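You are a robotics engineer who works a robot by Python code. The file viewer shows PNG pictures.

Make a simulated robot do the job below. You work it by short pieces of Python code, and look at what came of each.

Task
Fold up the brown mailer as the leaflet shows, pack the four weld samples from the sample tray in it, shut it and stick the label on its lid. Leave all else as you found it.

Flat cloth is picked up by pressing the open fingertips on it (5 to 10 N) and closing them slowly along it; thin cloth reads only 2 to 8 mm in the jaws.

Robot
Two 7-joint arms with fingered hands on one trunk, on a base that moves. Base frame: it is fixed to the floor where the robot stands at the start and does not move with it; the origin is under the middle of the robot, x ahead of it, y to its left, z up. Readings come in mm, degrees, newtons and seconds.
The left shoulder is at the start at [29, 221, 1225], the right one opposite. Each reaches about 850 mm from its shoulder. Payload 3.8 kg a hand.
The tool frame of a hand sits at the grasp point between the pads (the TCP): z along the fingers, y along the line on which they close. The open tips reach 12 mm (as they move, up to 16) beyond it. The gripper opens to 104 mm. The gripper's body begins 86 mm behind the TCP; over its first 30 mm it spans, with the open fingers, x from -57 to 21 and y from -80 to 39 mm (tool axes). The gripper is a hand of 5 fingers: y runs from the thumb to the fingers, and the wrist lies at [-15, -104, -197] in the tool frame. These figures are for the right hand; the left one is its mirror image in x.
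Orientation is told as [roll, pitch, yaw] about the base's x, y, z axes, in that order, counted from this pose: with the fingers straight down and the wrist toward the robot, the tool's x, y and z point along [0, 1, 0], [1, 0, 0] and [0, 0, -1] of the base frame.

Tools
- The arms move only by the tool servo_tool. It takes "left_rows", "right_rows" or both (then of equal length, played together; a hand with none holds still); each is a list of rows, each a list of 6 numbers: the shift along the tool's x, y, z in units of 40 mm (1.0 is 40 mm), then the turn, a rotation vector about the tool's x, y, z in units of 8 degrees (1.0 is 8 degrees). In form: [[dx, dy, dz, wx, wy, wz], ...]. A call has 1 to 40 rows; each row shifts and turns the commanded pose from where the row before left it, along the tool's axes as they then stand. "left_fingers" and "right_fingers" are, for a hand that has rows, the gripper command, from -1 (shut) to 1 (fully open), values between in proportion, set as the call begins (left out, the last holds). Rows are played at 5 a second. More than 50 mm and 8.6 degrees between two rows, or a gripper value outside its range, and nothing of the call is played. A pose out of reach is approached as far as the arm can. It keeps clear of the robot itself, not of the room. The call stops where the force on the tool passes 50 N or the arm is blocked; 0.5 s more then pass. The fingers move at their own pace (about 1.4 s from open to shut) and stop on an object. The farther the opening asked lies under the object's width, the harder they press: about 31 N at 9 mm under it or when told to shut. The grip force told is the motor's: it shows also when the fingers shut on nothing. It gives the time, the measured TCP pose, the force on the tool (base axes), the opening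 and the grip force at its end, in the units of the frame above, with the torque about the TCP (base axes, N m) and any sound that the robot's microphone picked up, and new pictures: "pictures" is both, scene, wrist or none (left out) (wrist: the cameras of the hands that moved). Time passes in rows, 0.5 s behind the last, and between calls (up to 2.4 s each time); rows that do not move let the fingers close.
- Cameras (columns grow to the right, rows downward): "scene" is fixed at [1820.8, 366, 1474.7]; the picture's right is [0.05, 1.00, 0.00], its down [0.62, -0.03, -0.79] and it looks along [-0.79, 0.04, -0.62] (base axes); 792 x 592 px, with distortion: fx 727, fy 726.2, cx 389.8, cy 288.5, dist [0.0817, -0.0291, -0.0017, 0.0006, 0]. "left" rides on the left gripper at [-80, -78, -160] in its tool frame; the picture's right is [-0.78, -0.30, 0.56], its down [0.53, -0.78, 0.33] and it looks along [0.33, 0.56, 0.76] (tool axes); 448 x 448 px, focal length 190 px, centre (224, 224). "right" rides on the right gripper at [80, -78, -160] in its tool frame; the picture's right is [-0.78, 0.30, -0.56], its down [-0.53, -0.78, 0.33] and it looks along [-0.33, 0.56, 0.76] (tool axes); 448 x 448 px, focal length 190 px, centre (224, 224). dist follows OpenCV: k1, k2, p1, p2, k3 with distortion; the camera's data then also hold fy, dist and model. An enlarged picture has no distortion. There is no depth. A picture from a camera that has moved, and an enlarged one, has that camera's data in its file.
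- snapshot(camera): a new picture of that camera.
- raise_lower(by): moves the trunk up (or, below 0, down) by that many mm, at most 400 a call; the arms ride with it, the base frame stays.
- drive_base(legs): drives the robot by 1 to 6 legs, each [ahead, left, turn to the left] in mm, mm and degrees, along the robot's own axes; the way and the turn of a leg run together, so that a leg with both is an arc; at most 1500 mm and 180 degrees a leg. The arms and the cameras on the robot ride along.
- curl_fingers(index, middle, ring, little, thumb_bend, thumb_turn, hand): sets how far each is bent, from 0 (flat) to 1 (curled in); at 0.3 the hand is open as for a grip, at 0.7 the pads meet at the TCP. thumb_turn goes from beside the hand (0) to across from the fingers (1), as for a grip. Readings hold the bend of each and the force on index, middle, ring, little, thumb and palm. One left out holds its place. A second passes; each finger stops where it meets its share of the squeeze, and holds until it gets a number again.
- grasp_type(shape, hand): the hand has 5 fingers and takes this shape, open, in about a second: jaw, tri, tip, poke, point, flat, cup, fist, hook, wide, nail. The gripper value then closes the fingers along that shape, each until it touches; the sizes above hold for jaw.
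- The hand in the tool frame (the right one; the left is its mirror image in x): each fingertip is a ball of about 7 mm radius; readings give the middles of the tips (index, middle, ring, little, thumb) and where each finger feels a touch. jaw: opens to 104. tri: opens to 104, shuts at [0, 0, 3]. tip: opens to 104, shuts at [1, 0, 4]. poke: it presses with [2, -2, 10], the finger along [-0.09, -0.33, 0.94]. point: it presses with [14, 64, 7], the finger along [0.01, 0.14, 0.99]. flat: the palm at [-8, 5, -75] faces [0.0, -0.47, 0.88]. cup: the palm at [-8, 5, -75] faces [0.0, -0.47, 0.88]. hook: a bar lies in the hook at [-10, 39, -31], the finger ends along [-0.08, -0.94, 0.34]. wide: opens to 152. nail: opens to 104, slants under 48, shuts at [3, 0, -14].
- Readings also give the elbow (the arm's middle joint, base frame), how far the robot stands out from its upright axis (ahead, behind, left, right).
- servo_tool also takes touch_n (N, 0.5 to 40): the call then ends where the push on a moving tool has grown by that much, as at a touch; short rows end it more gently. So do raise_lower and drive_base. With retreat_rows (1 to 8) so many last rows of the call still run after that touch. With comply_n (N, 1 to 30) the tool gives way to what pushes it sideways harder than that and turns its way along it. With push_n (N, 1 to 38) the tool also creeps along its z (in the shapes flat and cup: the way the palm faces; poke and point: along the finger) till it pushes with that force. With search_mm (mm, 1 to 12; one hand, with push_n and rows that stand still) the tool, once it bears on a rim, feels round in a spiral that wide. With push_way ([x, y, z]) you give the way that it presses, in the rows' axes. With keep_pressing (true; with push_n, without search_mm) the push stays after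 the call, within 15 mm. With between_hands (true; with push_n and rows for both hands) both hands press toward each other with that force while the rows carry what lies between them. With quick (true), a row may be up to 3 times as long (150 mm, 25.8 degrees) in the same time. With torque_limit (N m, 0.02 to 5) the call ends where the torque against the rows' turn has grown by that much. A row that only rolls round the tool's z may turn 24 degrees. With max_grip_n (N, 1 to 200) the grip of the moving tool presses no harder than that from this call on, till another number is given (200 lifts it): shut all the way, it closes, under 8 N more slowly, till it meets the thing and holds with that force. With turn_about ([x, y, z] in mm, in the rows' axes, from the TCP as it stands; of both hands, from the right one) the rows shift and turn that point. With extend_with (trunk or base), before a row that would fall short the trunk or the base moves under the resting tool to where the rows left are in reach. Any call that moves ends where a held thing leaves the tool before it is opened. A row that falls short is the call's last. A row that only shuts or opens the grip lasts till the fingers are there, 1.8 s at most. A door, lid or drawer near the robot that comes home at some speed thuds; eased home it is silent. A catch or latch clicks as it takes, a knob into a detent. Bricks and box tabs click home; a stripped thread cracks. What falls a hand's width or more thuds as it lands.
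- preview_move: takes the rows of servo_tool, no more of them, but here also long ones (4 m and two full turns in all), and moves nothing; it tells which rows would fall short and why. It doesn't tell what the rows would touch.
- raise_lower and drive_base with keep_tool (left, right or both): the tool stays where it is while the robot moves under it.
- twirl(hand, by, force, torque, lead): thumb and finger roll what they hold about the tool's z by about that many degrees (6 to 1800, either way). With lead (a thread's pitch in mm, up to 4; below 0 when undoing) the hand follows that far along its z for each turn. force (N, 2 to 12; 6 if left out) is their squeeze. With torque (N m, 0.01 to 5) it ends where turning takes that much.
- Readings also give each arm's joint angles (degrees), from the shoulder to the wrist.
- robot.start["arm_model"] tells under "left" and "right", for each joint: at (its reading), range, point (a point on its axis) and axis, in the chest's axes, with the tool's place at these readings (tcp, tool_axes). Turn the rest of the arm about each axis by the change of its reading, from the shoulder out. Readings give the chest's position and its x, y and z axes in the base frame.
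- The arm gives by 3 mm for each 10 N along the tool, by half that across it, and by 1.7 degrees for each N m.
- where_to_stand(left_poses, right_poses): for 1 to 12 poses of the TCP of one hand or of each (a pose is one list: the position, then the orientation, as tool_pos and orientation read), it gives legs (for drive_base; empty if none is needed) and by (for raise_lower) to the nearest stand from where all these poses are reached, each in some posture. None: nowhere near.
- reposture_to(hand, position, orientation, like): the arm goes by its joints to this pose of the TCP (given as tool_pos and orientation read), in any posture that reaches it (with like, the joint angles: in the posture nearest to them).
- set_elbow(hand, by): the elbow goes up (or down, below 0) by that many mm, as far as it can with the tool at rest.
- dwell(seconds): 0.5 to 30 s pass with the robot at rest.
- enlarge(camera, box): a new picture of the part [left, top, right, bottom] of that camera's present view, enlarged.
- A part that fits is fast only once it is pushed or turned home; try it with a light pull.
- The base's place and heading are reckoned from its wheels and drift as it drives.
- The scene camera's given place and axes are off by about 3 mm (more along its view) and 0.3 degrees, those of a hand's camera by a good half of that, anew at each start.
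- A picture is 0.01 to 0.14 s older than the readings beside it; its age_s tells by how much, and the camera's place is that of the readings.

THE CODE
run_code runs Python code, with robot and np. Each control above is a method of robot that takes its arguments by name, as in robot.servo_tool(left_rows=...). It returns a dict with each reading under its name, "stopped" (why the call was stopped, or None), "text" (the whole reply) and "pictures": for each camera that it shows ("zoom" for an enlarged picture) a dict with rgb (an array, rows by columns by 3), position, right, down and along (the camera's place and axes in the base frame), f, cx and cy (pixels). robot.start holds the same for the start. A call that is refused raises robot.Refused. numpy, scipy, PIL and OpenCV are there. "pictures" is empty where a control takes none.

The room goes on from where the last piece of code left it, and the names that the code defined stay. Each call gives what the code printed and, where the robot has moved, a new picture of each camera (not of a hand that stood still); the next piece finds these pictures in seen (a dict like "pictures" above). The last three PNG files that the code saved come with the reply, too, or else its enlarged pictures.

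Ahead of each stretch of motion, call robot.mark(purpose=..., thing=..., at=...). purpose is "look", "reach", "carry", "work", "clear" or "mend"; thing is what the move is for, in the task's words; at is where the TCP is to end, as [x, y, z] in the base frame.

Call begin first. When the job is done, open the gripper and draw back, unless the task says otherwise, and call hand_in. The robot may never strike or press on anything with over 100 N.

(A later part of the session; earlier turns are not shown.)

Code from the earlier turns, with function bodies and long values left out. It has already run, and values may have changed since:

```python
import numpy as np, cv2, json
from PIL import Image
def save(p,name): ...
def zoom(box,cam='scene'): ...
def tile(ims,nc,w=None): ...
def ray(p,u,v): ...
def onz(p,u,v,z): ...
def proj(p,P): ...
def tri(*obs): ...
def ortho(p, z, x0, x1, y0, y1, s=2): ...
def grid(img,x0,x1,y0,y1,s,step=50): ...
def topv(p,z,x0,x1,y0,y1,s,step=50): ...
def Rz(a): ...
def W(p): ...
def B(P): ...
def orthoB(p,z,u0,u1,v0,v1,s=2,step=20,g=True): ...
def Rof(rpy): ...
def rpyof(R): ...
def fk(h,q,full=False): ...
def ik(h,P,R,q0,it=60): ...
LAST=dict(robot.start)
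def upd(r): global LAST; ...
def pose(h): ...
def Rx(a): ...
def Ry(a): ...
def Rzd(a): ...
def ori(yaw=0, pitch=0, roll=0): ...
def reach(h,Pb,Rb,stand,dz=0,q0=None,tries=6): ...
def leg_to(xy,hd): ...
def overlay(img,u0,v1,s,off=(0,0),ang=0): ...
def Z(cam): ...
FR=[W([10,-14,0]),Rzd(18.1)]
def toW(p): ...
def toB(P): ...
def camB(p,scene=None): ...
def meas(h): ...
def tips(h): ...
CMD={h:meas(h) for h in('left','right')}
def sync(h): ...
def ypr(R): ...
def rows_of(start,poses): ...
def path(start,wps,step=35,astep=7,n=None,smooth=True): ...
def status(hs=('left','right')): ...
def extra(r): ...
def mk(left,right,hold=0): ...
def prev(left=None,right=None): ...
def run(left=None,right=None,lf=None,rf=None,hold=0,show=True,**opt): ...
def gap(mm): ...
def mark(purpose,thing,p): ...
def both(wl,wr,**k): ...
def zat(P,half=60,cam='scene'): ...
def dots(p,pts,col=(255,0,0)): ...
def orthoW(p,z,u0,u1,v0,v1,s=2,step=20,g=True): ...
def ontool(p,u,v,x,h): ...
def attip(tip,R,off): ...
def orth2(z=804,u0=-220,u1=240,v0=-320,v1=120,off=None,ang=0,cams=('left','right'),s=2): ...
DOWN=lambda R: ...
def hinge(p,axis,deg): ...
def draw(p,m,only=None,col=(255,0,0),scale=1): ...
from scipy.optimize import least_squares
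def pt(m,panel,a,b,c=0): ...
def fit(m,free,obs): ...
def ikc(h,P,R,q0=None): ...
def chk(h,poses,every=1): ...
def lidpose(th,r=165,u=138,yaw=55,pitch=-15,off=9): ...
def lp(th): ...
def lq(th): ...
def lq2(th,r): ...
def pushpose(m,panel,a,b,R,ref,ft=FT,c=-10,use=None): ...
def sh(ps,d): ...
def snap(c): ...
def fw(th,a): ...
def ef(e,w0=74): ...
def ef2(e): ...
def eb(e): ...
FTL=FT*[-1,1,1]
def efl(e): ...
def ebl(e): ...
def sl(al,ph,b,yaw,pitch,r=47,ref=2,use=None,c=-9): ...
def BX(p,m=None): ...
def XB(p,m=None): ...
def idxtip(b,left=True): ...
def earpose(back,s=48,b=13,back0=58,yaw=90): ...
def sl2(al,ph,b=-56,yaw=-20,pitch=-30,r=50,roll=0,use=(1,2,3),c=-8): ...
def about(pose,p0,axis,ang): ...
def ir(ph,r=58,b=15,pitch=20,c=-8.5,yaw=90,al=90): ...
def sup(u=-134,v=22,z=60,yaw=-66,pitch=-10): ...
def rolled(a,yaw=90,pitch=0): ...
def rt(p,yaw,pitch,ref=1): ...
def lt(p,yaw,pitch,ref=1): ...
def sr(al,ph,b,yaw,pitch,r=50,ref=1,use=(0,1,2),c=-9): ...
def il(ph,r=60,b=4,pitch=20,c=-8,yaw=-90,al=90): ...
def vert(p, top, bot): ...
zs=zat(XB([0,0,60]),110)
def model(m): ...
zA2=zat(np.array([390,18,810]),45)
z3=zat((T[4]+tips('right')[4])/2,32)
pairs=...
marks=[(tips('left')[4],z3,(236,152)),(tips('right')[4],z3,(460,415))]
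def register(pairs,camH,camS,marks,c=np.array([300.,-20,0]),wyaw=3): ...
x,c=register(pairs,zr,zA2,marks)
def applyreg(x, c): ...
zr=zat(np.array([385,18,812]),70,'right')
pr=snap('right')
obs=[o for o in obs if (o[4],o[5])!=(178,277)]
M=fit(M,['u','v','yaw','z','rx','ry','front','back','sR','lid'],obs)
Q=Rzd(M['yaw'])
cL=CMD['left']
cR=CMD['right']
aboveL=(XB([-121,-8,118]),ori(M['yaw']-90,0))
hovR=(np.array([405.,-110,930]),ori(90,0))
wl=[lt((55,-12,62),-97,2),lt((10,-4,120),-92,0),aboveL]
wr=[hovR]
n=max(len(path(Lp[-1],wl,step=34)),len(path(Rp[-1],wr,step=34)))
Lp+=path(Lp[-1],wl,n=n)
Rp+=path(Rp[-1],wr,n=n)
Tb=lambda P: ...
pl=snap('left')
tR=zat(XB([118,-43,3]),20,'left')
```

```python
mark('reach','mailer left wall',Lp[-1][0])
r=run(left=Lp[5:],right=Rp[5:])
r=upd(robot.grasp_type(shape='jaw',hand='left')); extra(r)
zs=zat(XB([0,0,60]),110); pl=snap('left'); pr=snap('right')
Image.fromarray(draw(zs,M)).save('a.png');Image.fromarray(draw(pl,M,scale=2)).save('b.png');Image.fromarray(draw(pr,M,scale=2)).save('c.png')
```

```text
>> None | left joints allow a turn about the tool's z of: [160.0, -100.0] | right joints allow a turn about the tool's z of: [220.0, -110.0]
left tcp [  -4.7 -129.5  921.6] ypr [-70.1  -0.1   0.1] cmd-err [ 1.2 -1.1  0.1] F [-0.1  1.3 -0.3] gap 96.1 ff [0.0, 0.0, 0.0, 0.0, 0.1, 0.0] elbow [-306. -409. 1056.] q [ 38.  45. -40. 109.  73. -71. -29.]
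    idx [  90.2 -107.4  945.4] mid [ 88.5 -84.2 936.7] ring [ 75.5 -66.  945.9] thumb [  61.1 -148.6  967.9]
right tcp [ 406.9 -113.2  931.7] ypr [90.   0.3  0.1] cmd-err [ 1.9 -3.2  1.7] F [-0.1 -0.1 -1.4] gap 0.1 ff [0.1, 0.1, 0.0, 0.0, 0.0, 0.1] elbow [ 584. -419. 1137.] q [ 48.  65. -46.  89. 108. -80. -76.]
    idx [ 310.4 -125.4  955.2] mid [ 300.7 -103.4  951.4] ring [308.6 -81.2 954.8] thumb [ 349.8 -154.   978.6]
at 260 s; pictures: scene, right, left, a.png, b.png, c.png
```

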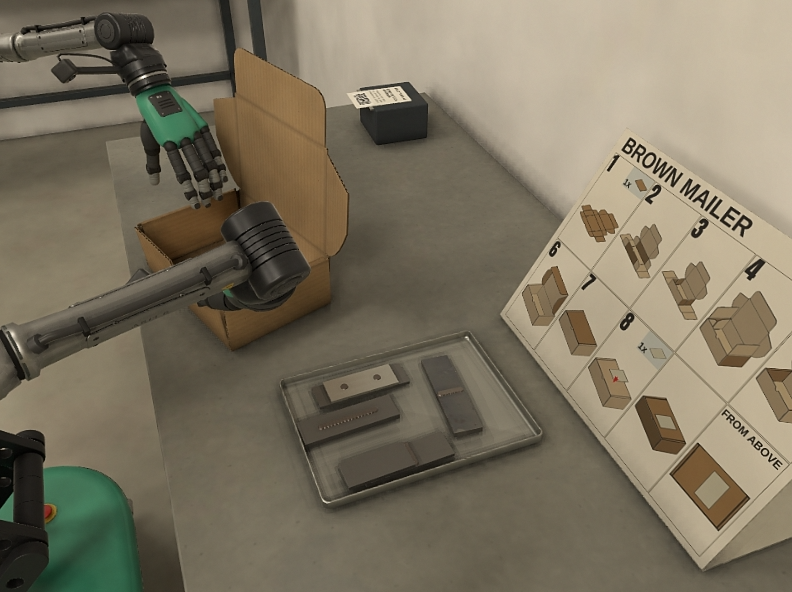

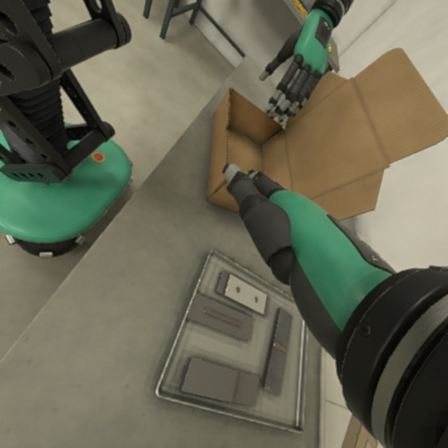

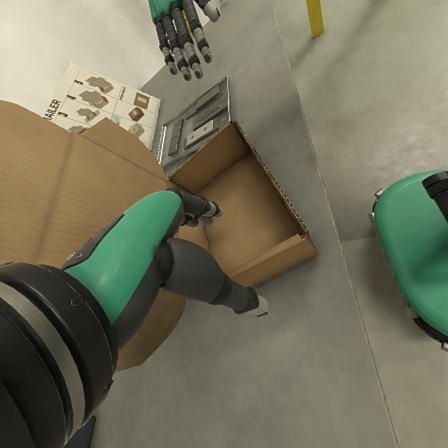

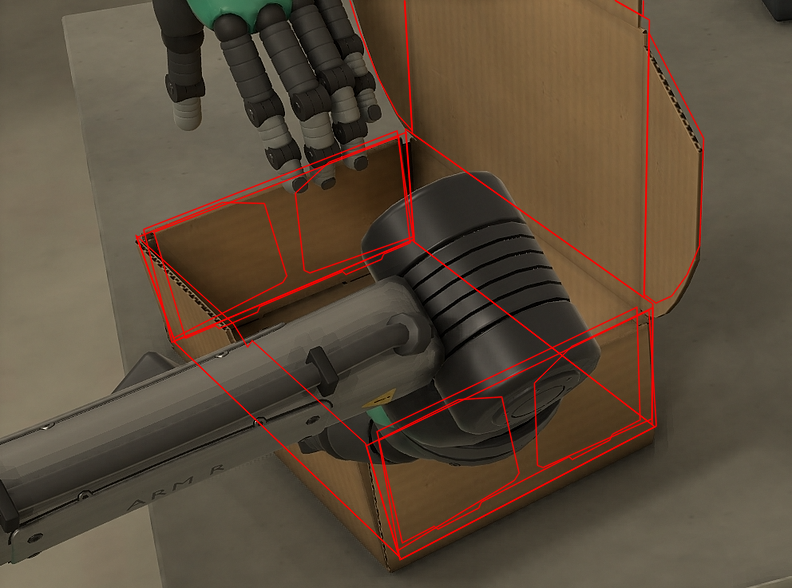

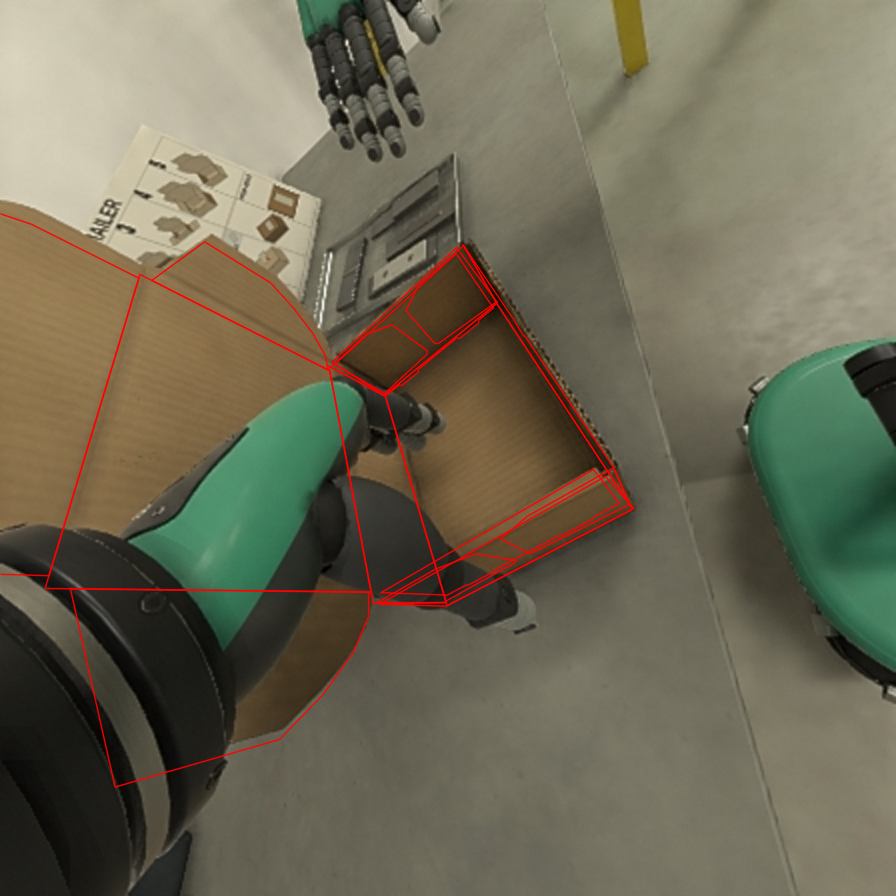

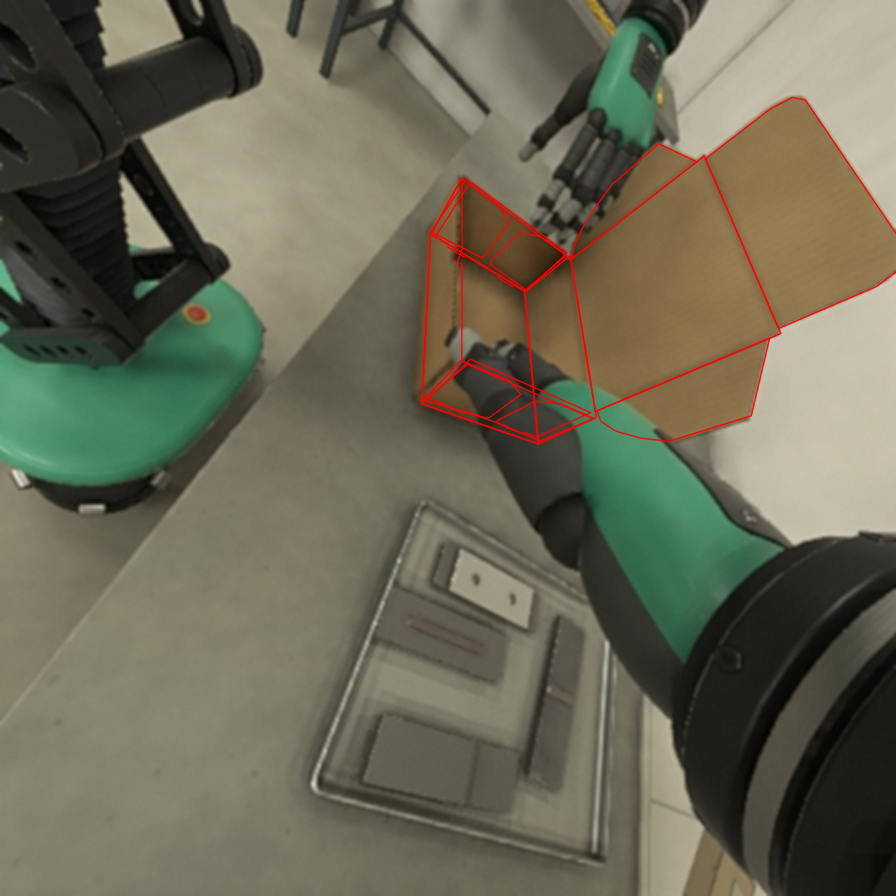

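```python
obs=[(zs,'front',-121.5,-159,137,240),(zs,'base',-124,-82,170,342),(zs,'base',124,-82,390,572),(zs,'base',124,82,654,436),(zs,'sR',202,82,652,316),(zs,'sR',202,-82,372,457),(zs,'sL',-202,82,404,134),(zs,'sL',-202,-82,146,232),(zs,'lid',114,318,641,30),
(pl,'front',121.5,-159,234,121),(pl,'sL',-202,-82,316,254),(pl,'front',-121.5,-159,315,250),(pr,'base',124,-82,208,199),(pr,'front',-121.5,-159,231,89),(pr,'back',121.5,160,297,206)]
M=fit(M,['u','v','yaw','z','front','back','sR','sL','lid'],obs)
grip=(XB([-121,-6,24]),ori(M['yaw']-90,0))
ps=path(CMD['left'],[grip],step=26)
mark('reach','mailer left wall',grip[0])
r=run(left=ps,lf=gap(36))
mark('work','mailer left inner wall tabs',grip[0])
r=run(left=[grip],lf=-1,max_grip_n=200)
r=upd(robot.dwell(seconds=1)); extra(r); status(['left']); print(LAST['left_gripper_force'],LAST['left_fingertips'])
zs=zat(XB([-100,0,40]),50); save(zs,'a.png'); pl=snap('left'); Image.fromarray(draw(pl,M,scale=2)).save('b.png')
```

```text
{'u': 95.5, 'v': -81.4, 'yaw': 19.0, 'z': 794.8, 'front': 84.5, 'back': 79.9, 'sR': 84.5, 'sL': 86.7, 'lid': 7.6} res mm [-1.3 -1.3  0.9  0.5 -0.7 -6.4 -4.6 -2.8 -2.9  4.9  2.  -3.2 -6.8 -0.5
 -3.6 -2.2  0.1  0.4  3.   9.1 -9.3  0.3 -5.  -5.9 -0.5 -2.  -4.5  1.1
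 -4.   5.3]
  >> None | left joints allow a turn about the tool's z of: [150.0, -160.0]
left tcp [ -14.8 -129.6  816.4] ypr [-70.7   0.    0.1] cmd-err [ 2.1 -3.1 -2.4] F [-0.1 -0.3  1.1] gap 38.5 ff [0.0, 0.0, 0.0, 0.0, 0.0, 0.0] elbow [-295. -430. 1029.] q [ 30.  42. -44.  99.  71. -61. -40.]
    idx [  11.4 -127.   812.6] mid [   6.4 -109.8  813.4] ring [  1.5 -95.1 816.8] thumb [ -33.4 -136.7  814. ]
  >> None | left_mean force: [0.08, 0.11, 0.4] | left_touch: [[-6.0, 1.7, 4.3], [10.7, 2.5, 4.7], -, -, [-0.4, -7.7, 3.5]] | right_mean force: [-0.12, 0.22, 0.02] | left joints allow a turn about the tool's z of: [150.0, -160.0]
left tcp [ -15.5 -129.8  818. ] ypr [-70.7   0.    0.2] cmd-err [ 1.4 -3.3 -0.8] F [0.2 0.5 0.1] gap 5.2 ff [0.7, 2.2, 0.0, 0.0, 3.1, 0.0] elbow [-295. -428. 1029.] q [ 30.  42. -44.  99.  71. -61. -40.]
    idx [  -5.8 -133.7  813.8] mid [ -12.7 -115.7  813.3] ring [-13.3 -98.8 817.9] thumb [ -28.4 -134.5  815.1]
  >> None | left_mean force: [-0.03, -0.27, -0.16] | left_touch: [[-5.5, 4.2, 3.7], [9.9, 2.7, 4.0], [27.2, 3.2, -1.0], [42.2, 2.4, -12.5], [-0.7, -5.7, 2.6]] | right_mean force: [0.11, 0.04, 0.19]
left tcp [ -15.7 -129.9  817.6] ypr [-70.8   0.    0. ] cmd-err [ 1.3 -3.5 -1.2] F [ 0.  -0.2  0.1] gap 2.5 ff [17.1, 8.6, 1.1, 1.1, 28.2, 0.0] elbow [-295. -428. 1029.] q [ 30.  42. -43.  99.  71. -61. -40.]
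    idx [  -6.  -133.9  813.4] mid [ -11.4 -118.   814.2] ring [ -16.8 -100.6  817.8] thumb [ -25.9 -133.6  815.6]
31.2 [[-6.9, 7.9, 4.2], [9.9, 8.0, 3.4], [28.1, 8.6, -0.2], [42.4, 7.2, -14.1], [-0.1, -10.8, 2.0]]
at 264 s; pictures: scene, left, a.png, b.png
```

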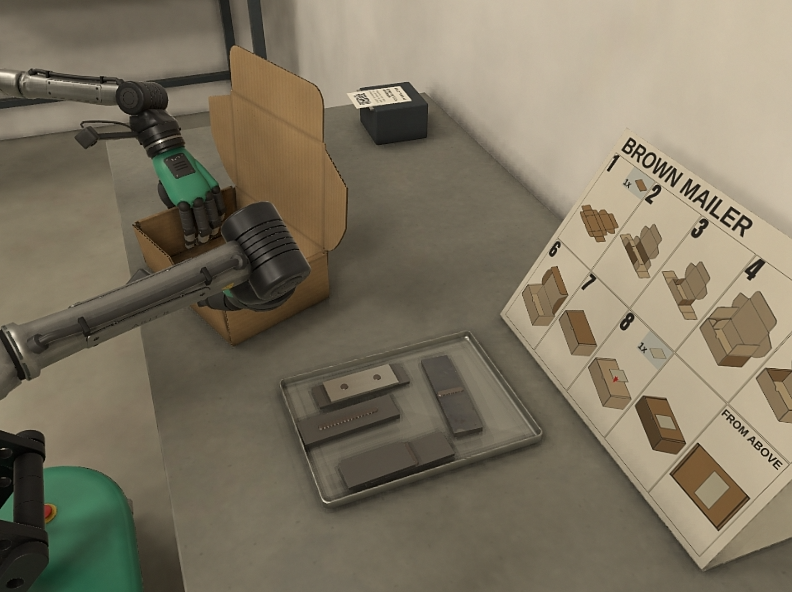

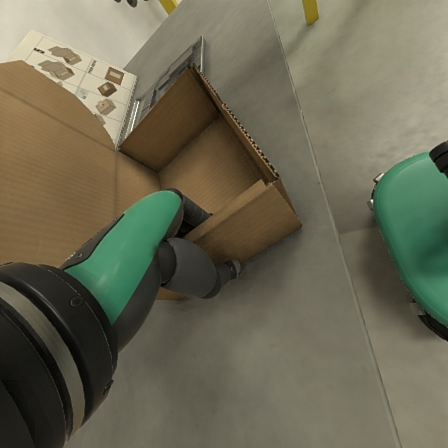

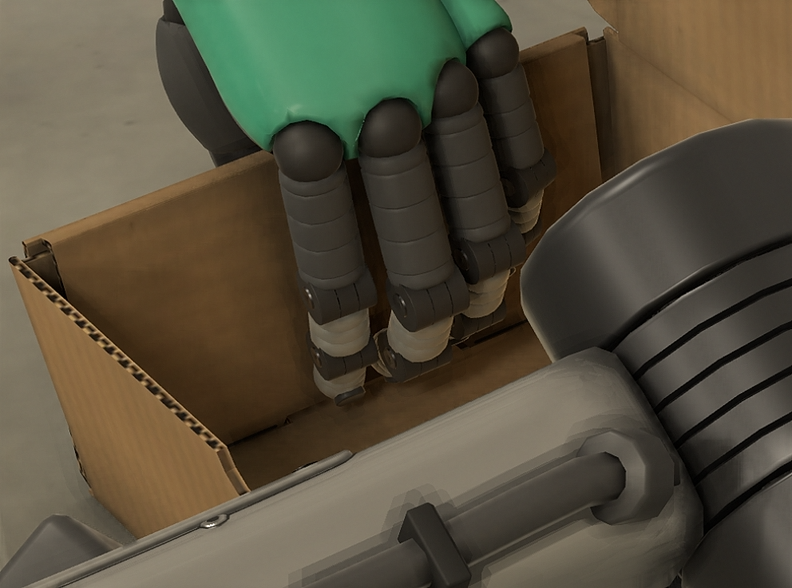

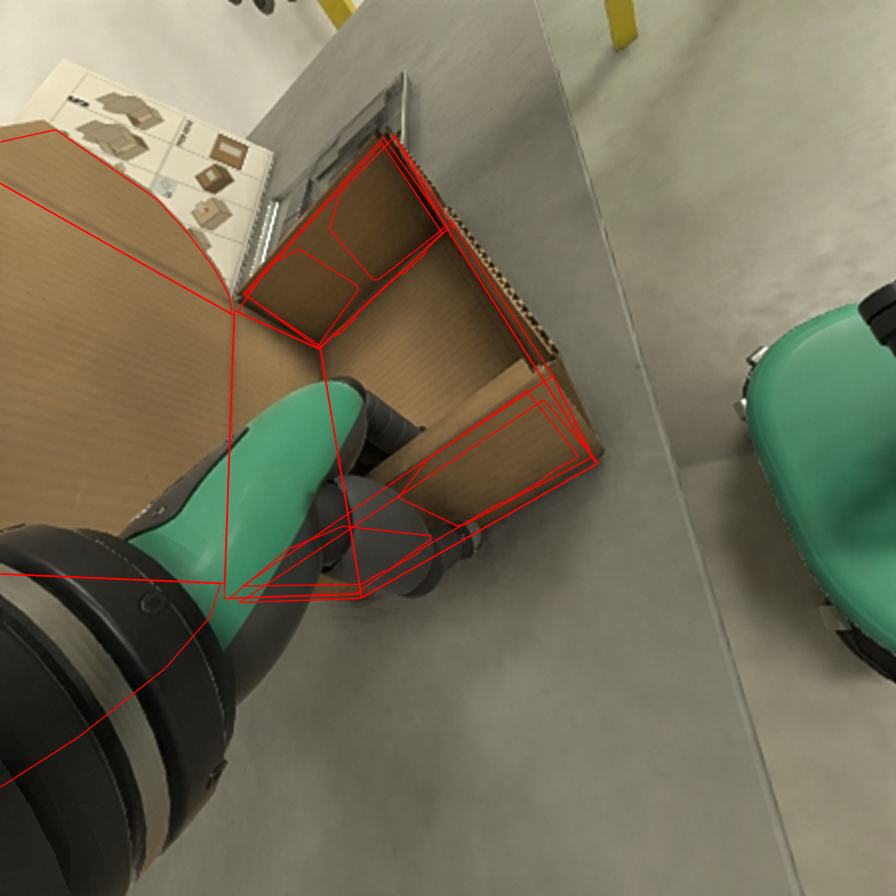

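```python
c0=CMD['left']
goal=(np.array([3.,-58,c0[0][2]+0.5]),ori(-90.3,0))
ps=path(c0,[goal],step=13,astep=3.2)
print(len(ps))
mark('carry','brown mailer',goal[0])
r=run(left=ps)
M.update(u=124,v=-54,yaw=0.5,z=803,front=85,back=86,lid=-1,sR=90,sL=90)
zs=zat(XB([0,0,60]),110); pl=snap('left'); pr=snap('right')
Image.fromarray(draw(zs,M)).save('a.png');Image.fromarray(draw(pl,M,scale=2)).save('b.png');Image.fromarray(draw(pr,M,scale=2)).save('c.png')
```

```text
7
  >> None | left_touch: [[-6.9, 3.6, 4.1], [11.4, 3.9, 2.8], [25.9, 2.0, -0.5], -, [0.1, -5.8, 2.6]] | left joints allow a turn about the tool's z of: [50.0, -220.0]
left tcp [  4.7 -60.4 818.5] ypr [-89.9  -0.5  -0.3] cmd-err [ 1.7 -2.4 -0.8] F [0.1 0.7 0.3] gap 2.1 ff [18.4, 8.4, 0.6, 0.2, 27.9, 0.0] elbow [-227. -351. 1041.] q [ 47.  26. -47.  69.  81. -74. -69.]
    idx [ 12.6 -67.4 814.4] mid [ 12.1 -48.7 814.8] ring [ 12.4 -33.5 819.3] thumb [ -5.2 -62.  816.7]
at 266 s; pictures: scene, left, a.png, b.png, c.png
```

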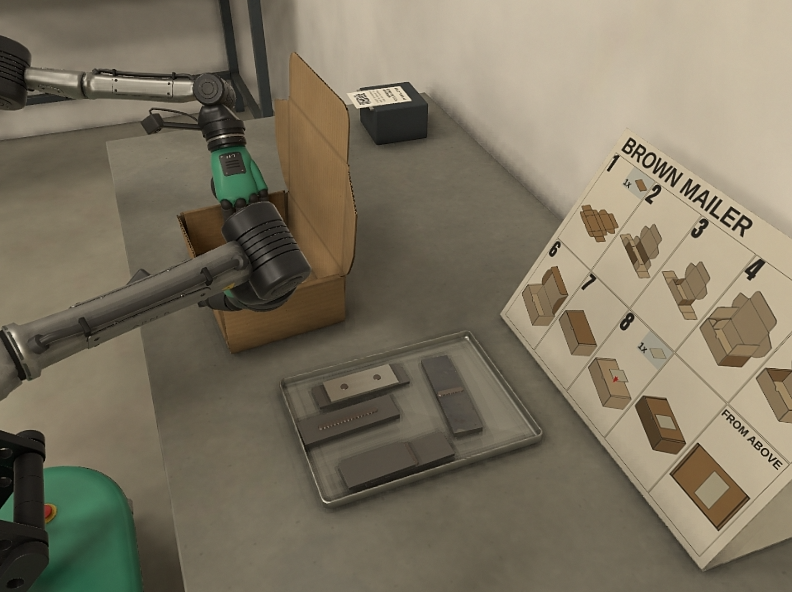

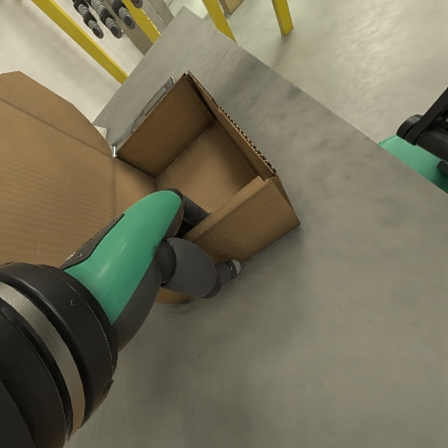

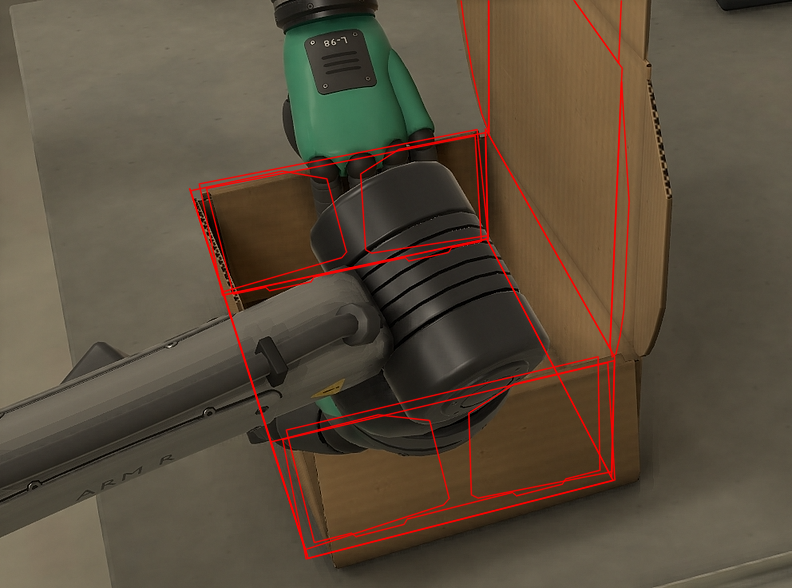

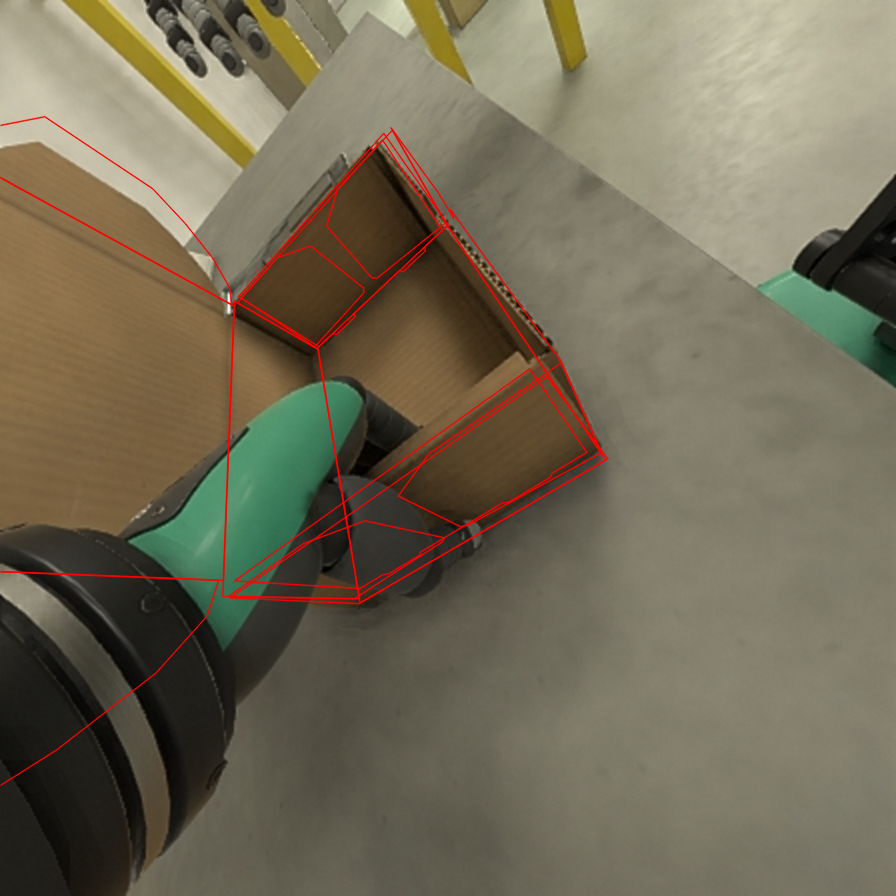

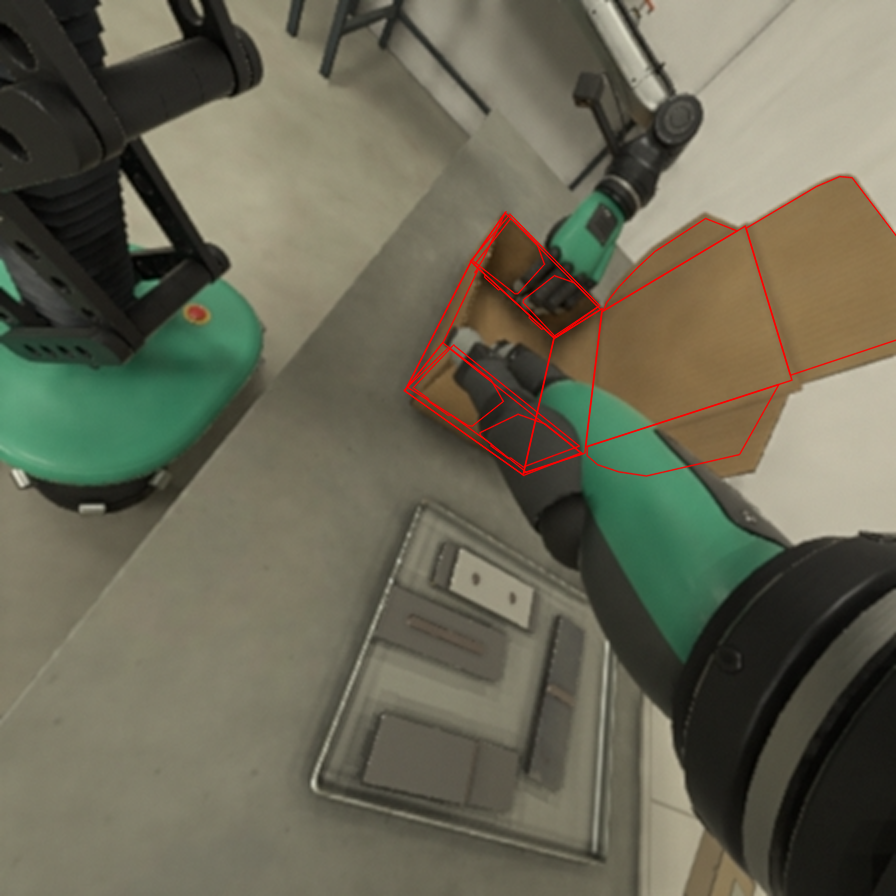

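```python
c0=CMD['left']
ps=[c0,c0]+path(c0,[(c0[0]+[2,3,88],c0[1])],step=24)
mark('reach','mailer left roll (top)',ps[-1][0])
r=run(left=ps,lf=gap(24))
M.update(u=128,v=-48,yaw=3.3)
zs=zat(XB([0,0,60]),110); pl=snap('left'); pr=snap('right')
Image.fromarray(draw(zs,M)).save('a.png');Image.fromarray(draw(pl,M,scale=2)).save('b.png');Image.fromarray(draw(pr,M,scale=2)).save('c.png')
```

```text
>> None | left joints allow a turn about the tool's z of: [110.0, -160.0]
left tcp [  5.8 -58.3 906.9] ypr [-90.3   0.1   0. ] cmd-err [ 0.8 -3.3 -0.4] F [ 0.   0.4 -0.1] gap 25.7 ff [0.1, 0.0, 0.0, 0.1, 0.1, 0.0] elbow [-239. -335. 1065.] q [ 52.  29. -44.  78.  82. -82. -60.]
    idx [ 25.3 -64.6 902.9] mid [ 25.5 -47.  903.4] ring [ 26.5 -30.1 906.7] thumb [-14.2 -58.3 904.3]
at 268 s; pictures: scene, left, a.png, b.png, c.png
```

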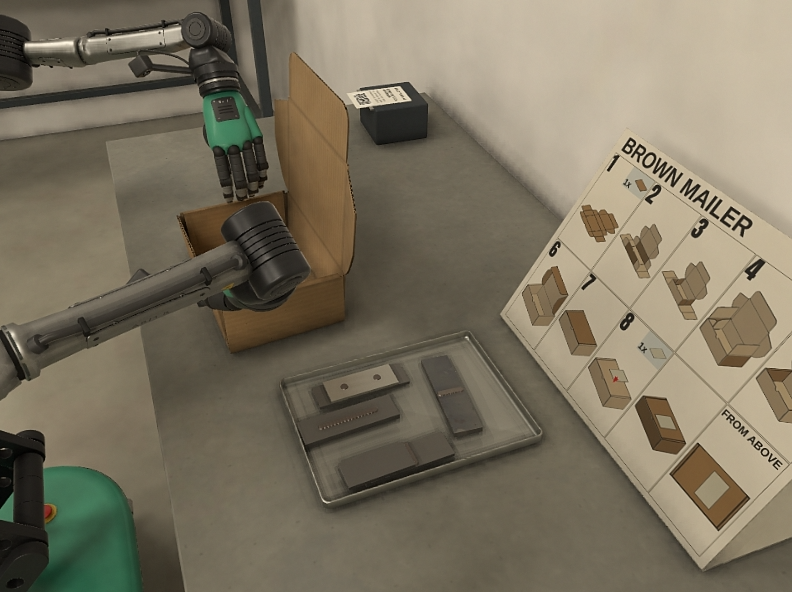

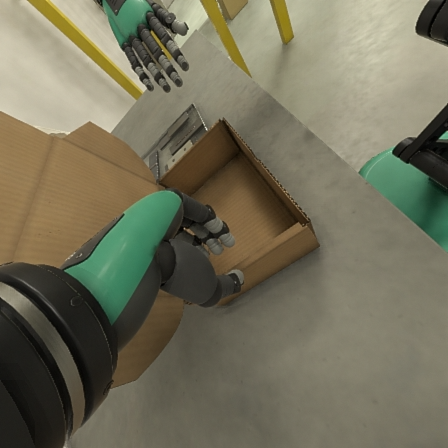

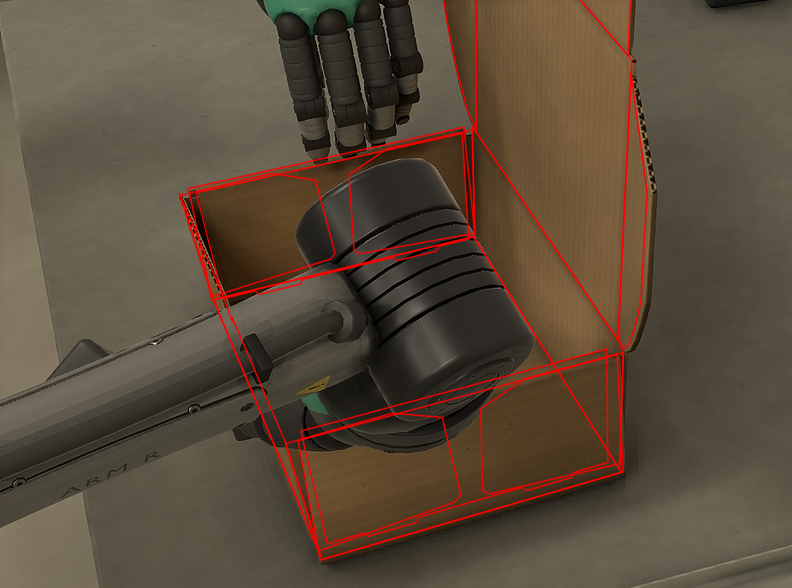

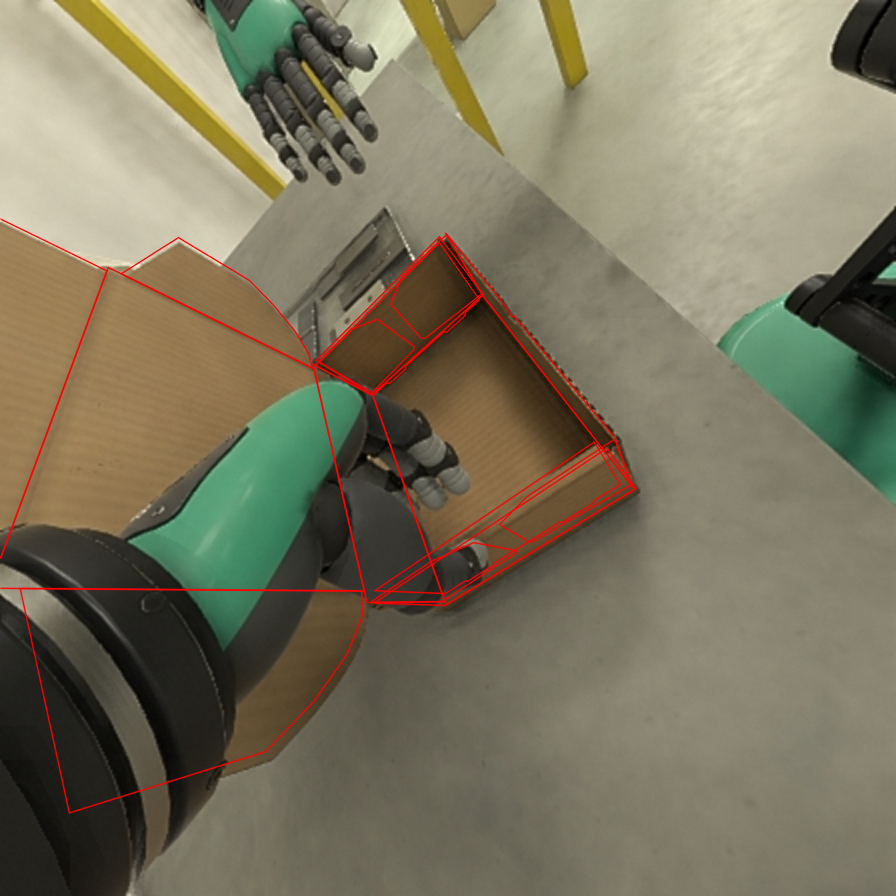

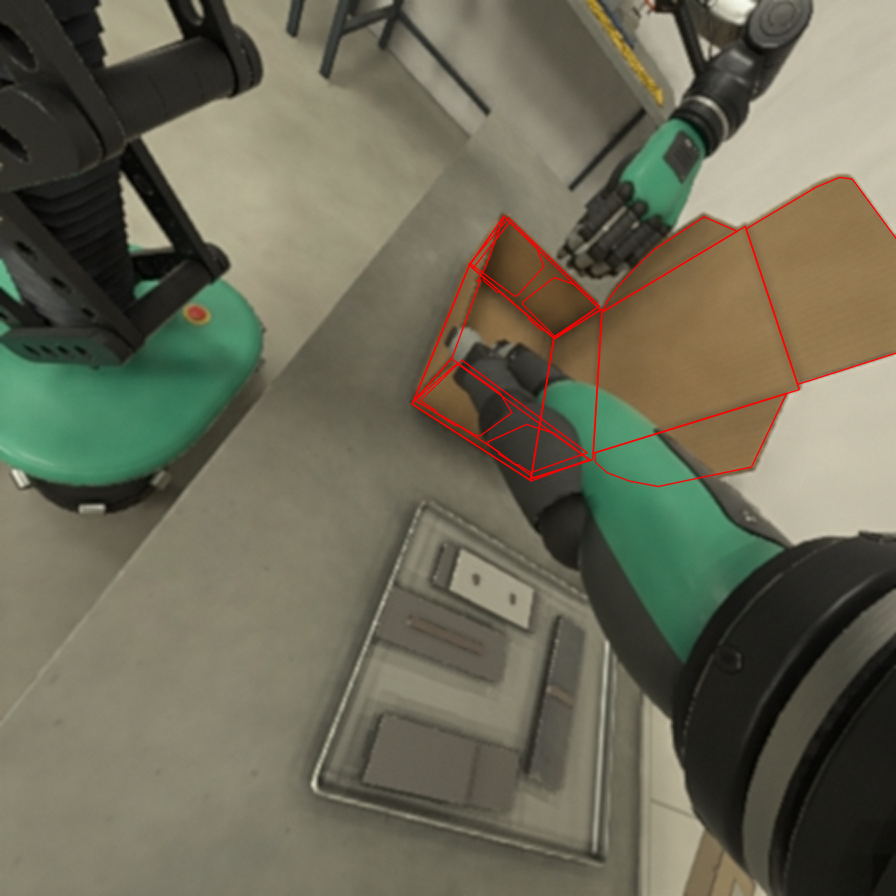

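```python
M['u']=128.5
g=(np.array([7.0,-55,900.]),ori(-87,0))
mark('work','mailer left inner wall tabs',g[0]-[0,0,6])
r=run(left=[g],hold=2,lf=-1,max_grip_n=15,show=False)
r=run(left=[g],hold=7,push_n=18)
save(zat(XB([-118,-43,3]),16),'a.png'); save(zat(XB([-120,-20,80]),28),'b.png')
```

```text
>> None | left_mean force: [-0.15, 0.09, -0.01] | right_mean force: [-0.09, 0.06, 0.29] | left joints allow a turn about the tool's z of: [110.0, -140.0]
  >> None | left_mean force: [-0.46, -0.92, 12.3] | left_touch: [-, [14.7, -0.6, 10.6], -, -, [0.9, -8.1, 8.8]] | right_mean force: [-0.26, -0.24, -0.04] | left joints allow a turn about the tool's z of: [80.0, -150.0] | heard: click, click
left tcp [ 10.1 -56.4 890.6] ypr [-86.9   0.    0.6] cmd-err [0. 0. 0.] F [-1.4 -0.9 18.8] gap 0.0 ff [0.0, 4.6, 0.0, 0.0, 20.3, 0.0] elbow [-239. -344. 1058.] q [ 50.  29. -44.  78.  80. -78. -58.]
    idx [ 11.1 -61.3 887.6] mid [ 11.3 -44.3 886.7] ring [  8.6 -28.  891.3] thumb [  2.  -56.3 887.9]
at 271 s; pictures: scene, left, a.png, b.png
```

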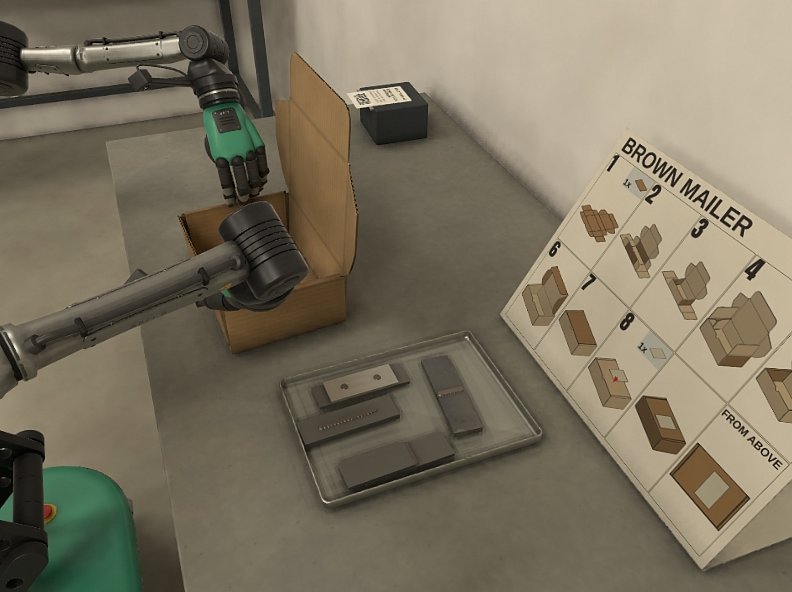

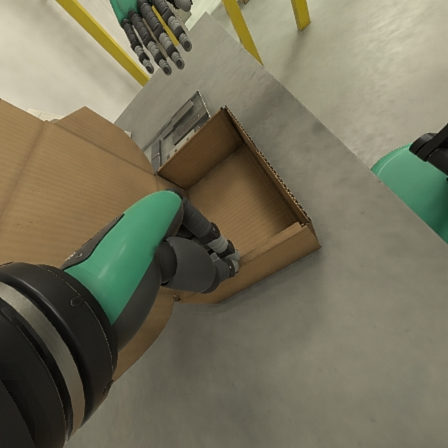

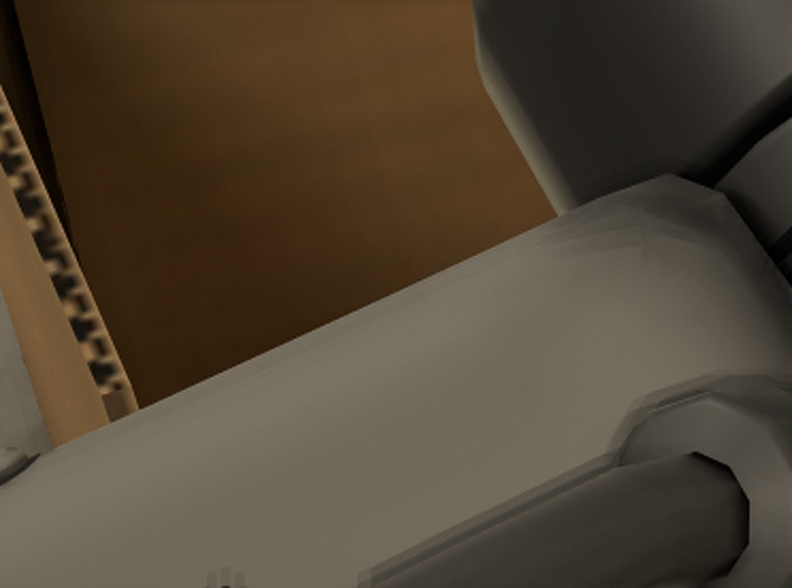

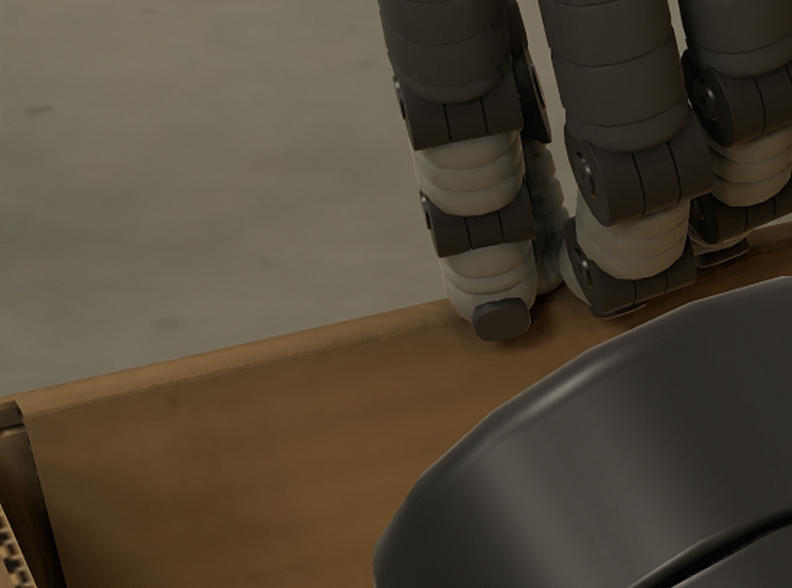

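```python
before=zat(XB([-118,-43,3]),14,'right')
park=(np.array([-90.,-150,965]),ori(-75,0))
c0=CMD['left']
ps=path(c0,[(c0[0]+[-2,-2,28],c0[1]),park],step=30)
mark('clear','mailer left roll',park[0])
r=run(left=ps,lf=gap(60)); sync('left')
after=zat(XB([-118,-43,3]),14,'right')
Image.fromarray(np.hstack([before['rgb'],after['rgb']])).save('a.png')
Image.fromarray(np.hstack([zat(XB([118,-43,3]),14,'left')['rgb'],zat(XB([118,43,3]),14,'left')['rgb']])).save('b.png')
Image.fromarray(np.hstack([zat(XB([-118,43,3]),14,'right')['rgb'],zat(XB([-118,0,3]),40,'right')['rgb']])).save('c.png')
```

```text
>> None | left joints allow a turn about the tool's z of: [150.0, -180.0]
left tcp [ -91.1 -150.4  956.6] ypr [-75.1  -0.2  -0.7] cmd-err [-1.1 -0.4 -8.4] F [0.1 0.1 0.2] gap 58.3 ff [0.0, 0.1, 0.0, 0.1, 0.0, 0.0] elbow [-351. -445. 1085.] q [ 32.  56. -28. 111.  89. -76. -42.]
    idx [ -53.6 -147.   953.8] mid [ -58.6 -130.7  952.7] ring [ -61.6 -115.3  956. ] thumb [-128.  -160.1  953.1]
at 273 s; pictures: scene, left, a.png, b.png, c.png
```

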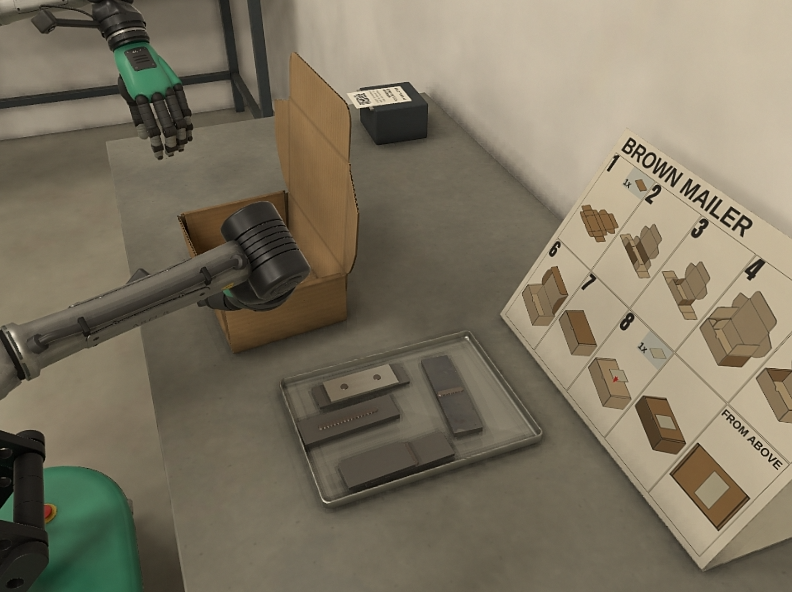

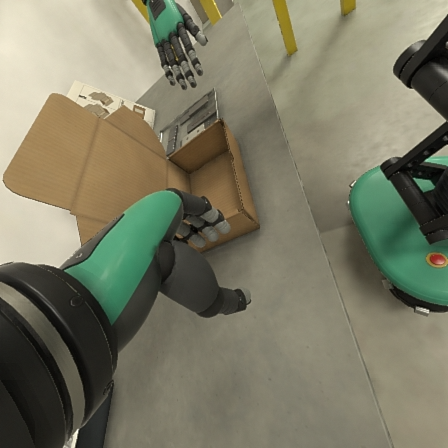

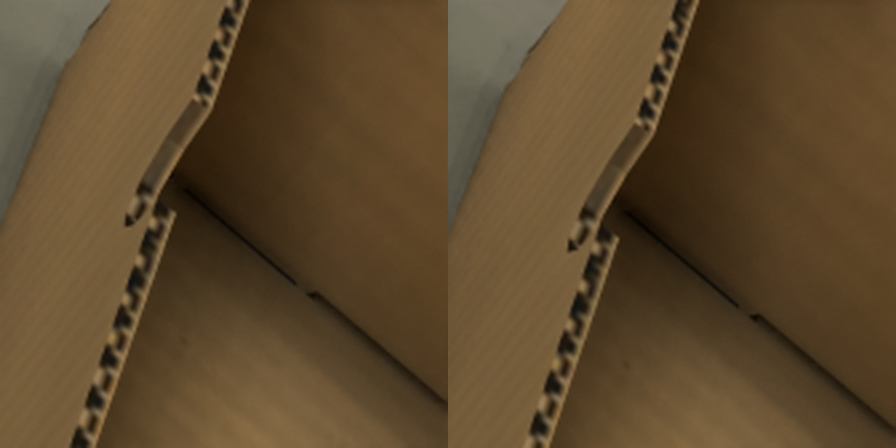

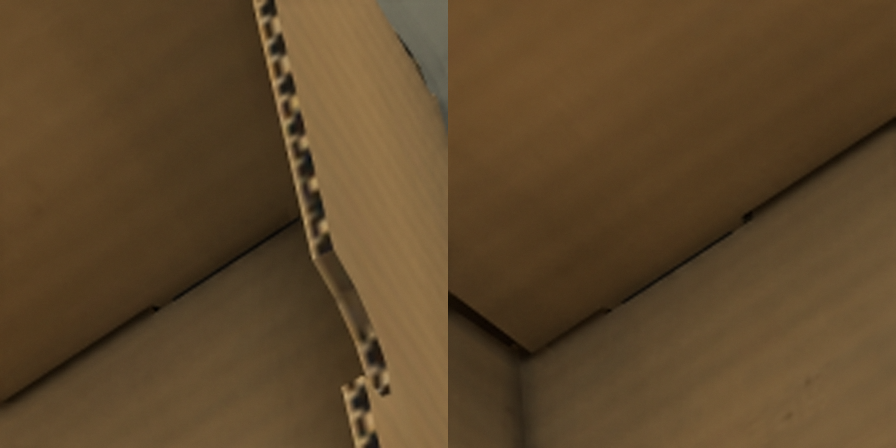

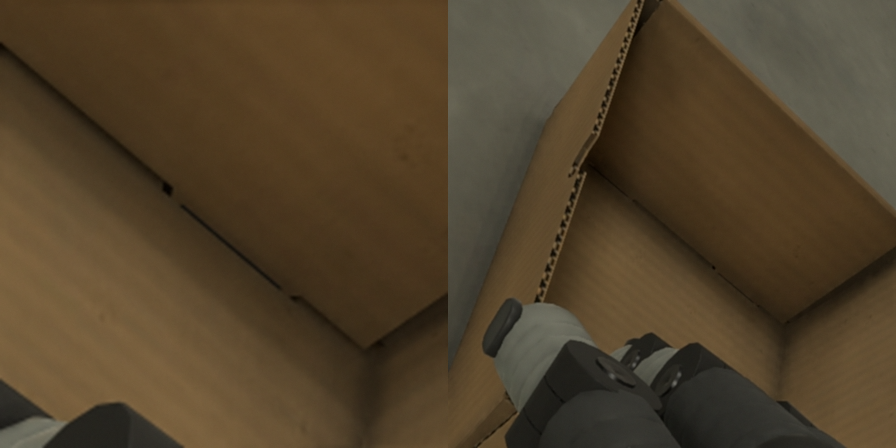

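```python
b0=toB([*LAST['robot x, y, heading'][:2],0]); print(b0,LAST['robot x, y, heading'],np.degrees(np.arctan2(FR[1][1,0],FR[1][0,0])))
tgt=np.array([142.,-468,0]); d=tgt-b0
leg=leg_to(toW(tgt)[:2],LAST['robot x, y, heading'][2]); print(leg)
mark('reach','weld samples',meas('right')[0]+d)
r=upd(robot.grasp_type(shape='jaw',hand='right')); extra(r)
r=upd(robot.drive_base(legs=[leg])); extra(r)
for h in CMD: sync(h)
status()
zs=zat(XB([0,0,60]),110); pl=snap('left'); pr=snap('right')
Image.fromarray(draw(zs,M)).save('a.png');Image.fromarray(draw(pl,M,scale=2)).save('b.png');Image.fromarray(draw(pr,M,scale=2)).save('c.png')
```

```text
[ 110.86754492 -574.82799378    0.        ] [1105.3, -304.0, 109.0] 17.8451512748491
[106.17883394457287, -33.279201259338556, 0.0]
left tcp [-61.  -44.5 957.5] ypr [-75.   -0.2  -0.7] cmd-err [0. 0. 0.] F [-0.8 -0.3  0.4] gap 58.3 ff [0.1, 0.0, 0.0, 0.0, 0.1, 0.1] elbow [-322. -336. 1088.] q [ 33.  56. -29. 111.  89. -76. -42.]
    idx [-23.5 -41.1 954.7] mid [-28.5 -24.7 953.6] ring [-31.6  -9.4 956.9] thumb [-97.9 -54.2 954. ]
right tcp [436.7  -7.1 932. ] ypr [90.1  0.3  0. ] cmd-err [0. 0. 0.] F [-0.2 -0.8  0.2] gap 95.1 ff [0.1, 0.1, 0.1, 0.1, 0.1, 0.0] elbow [ 613. -311. 1138.] q [ 48.  65. -46.  89. 108. -80. -76.]
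    idx [379.7 -13.8 929.3] mid [377.4   3.9 927.7] ring [376.8  19.9 932.1] thumb [495.2  -7.2 931. ]
at 276 s; pictures: scene, right, left, a.png, b.png, c.png
```

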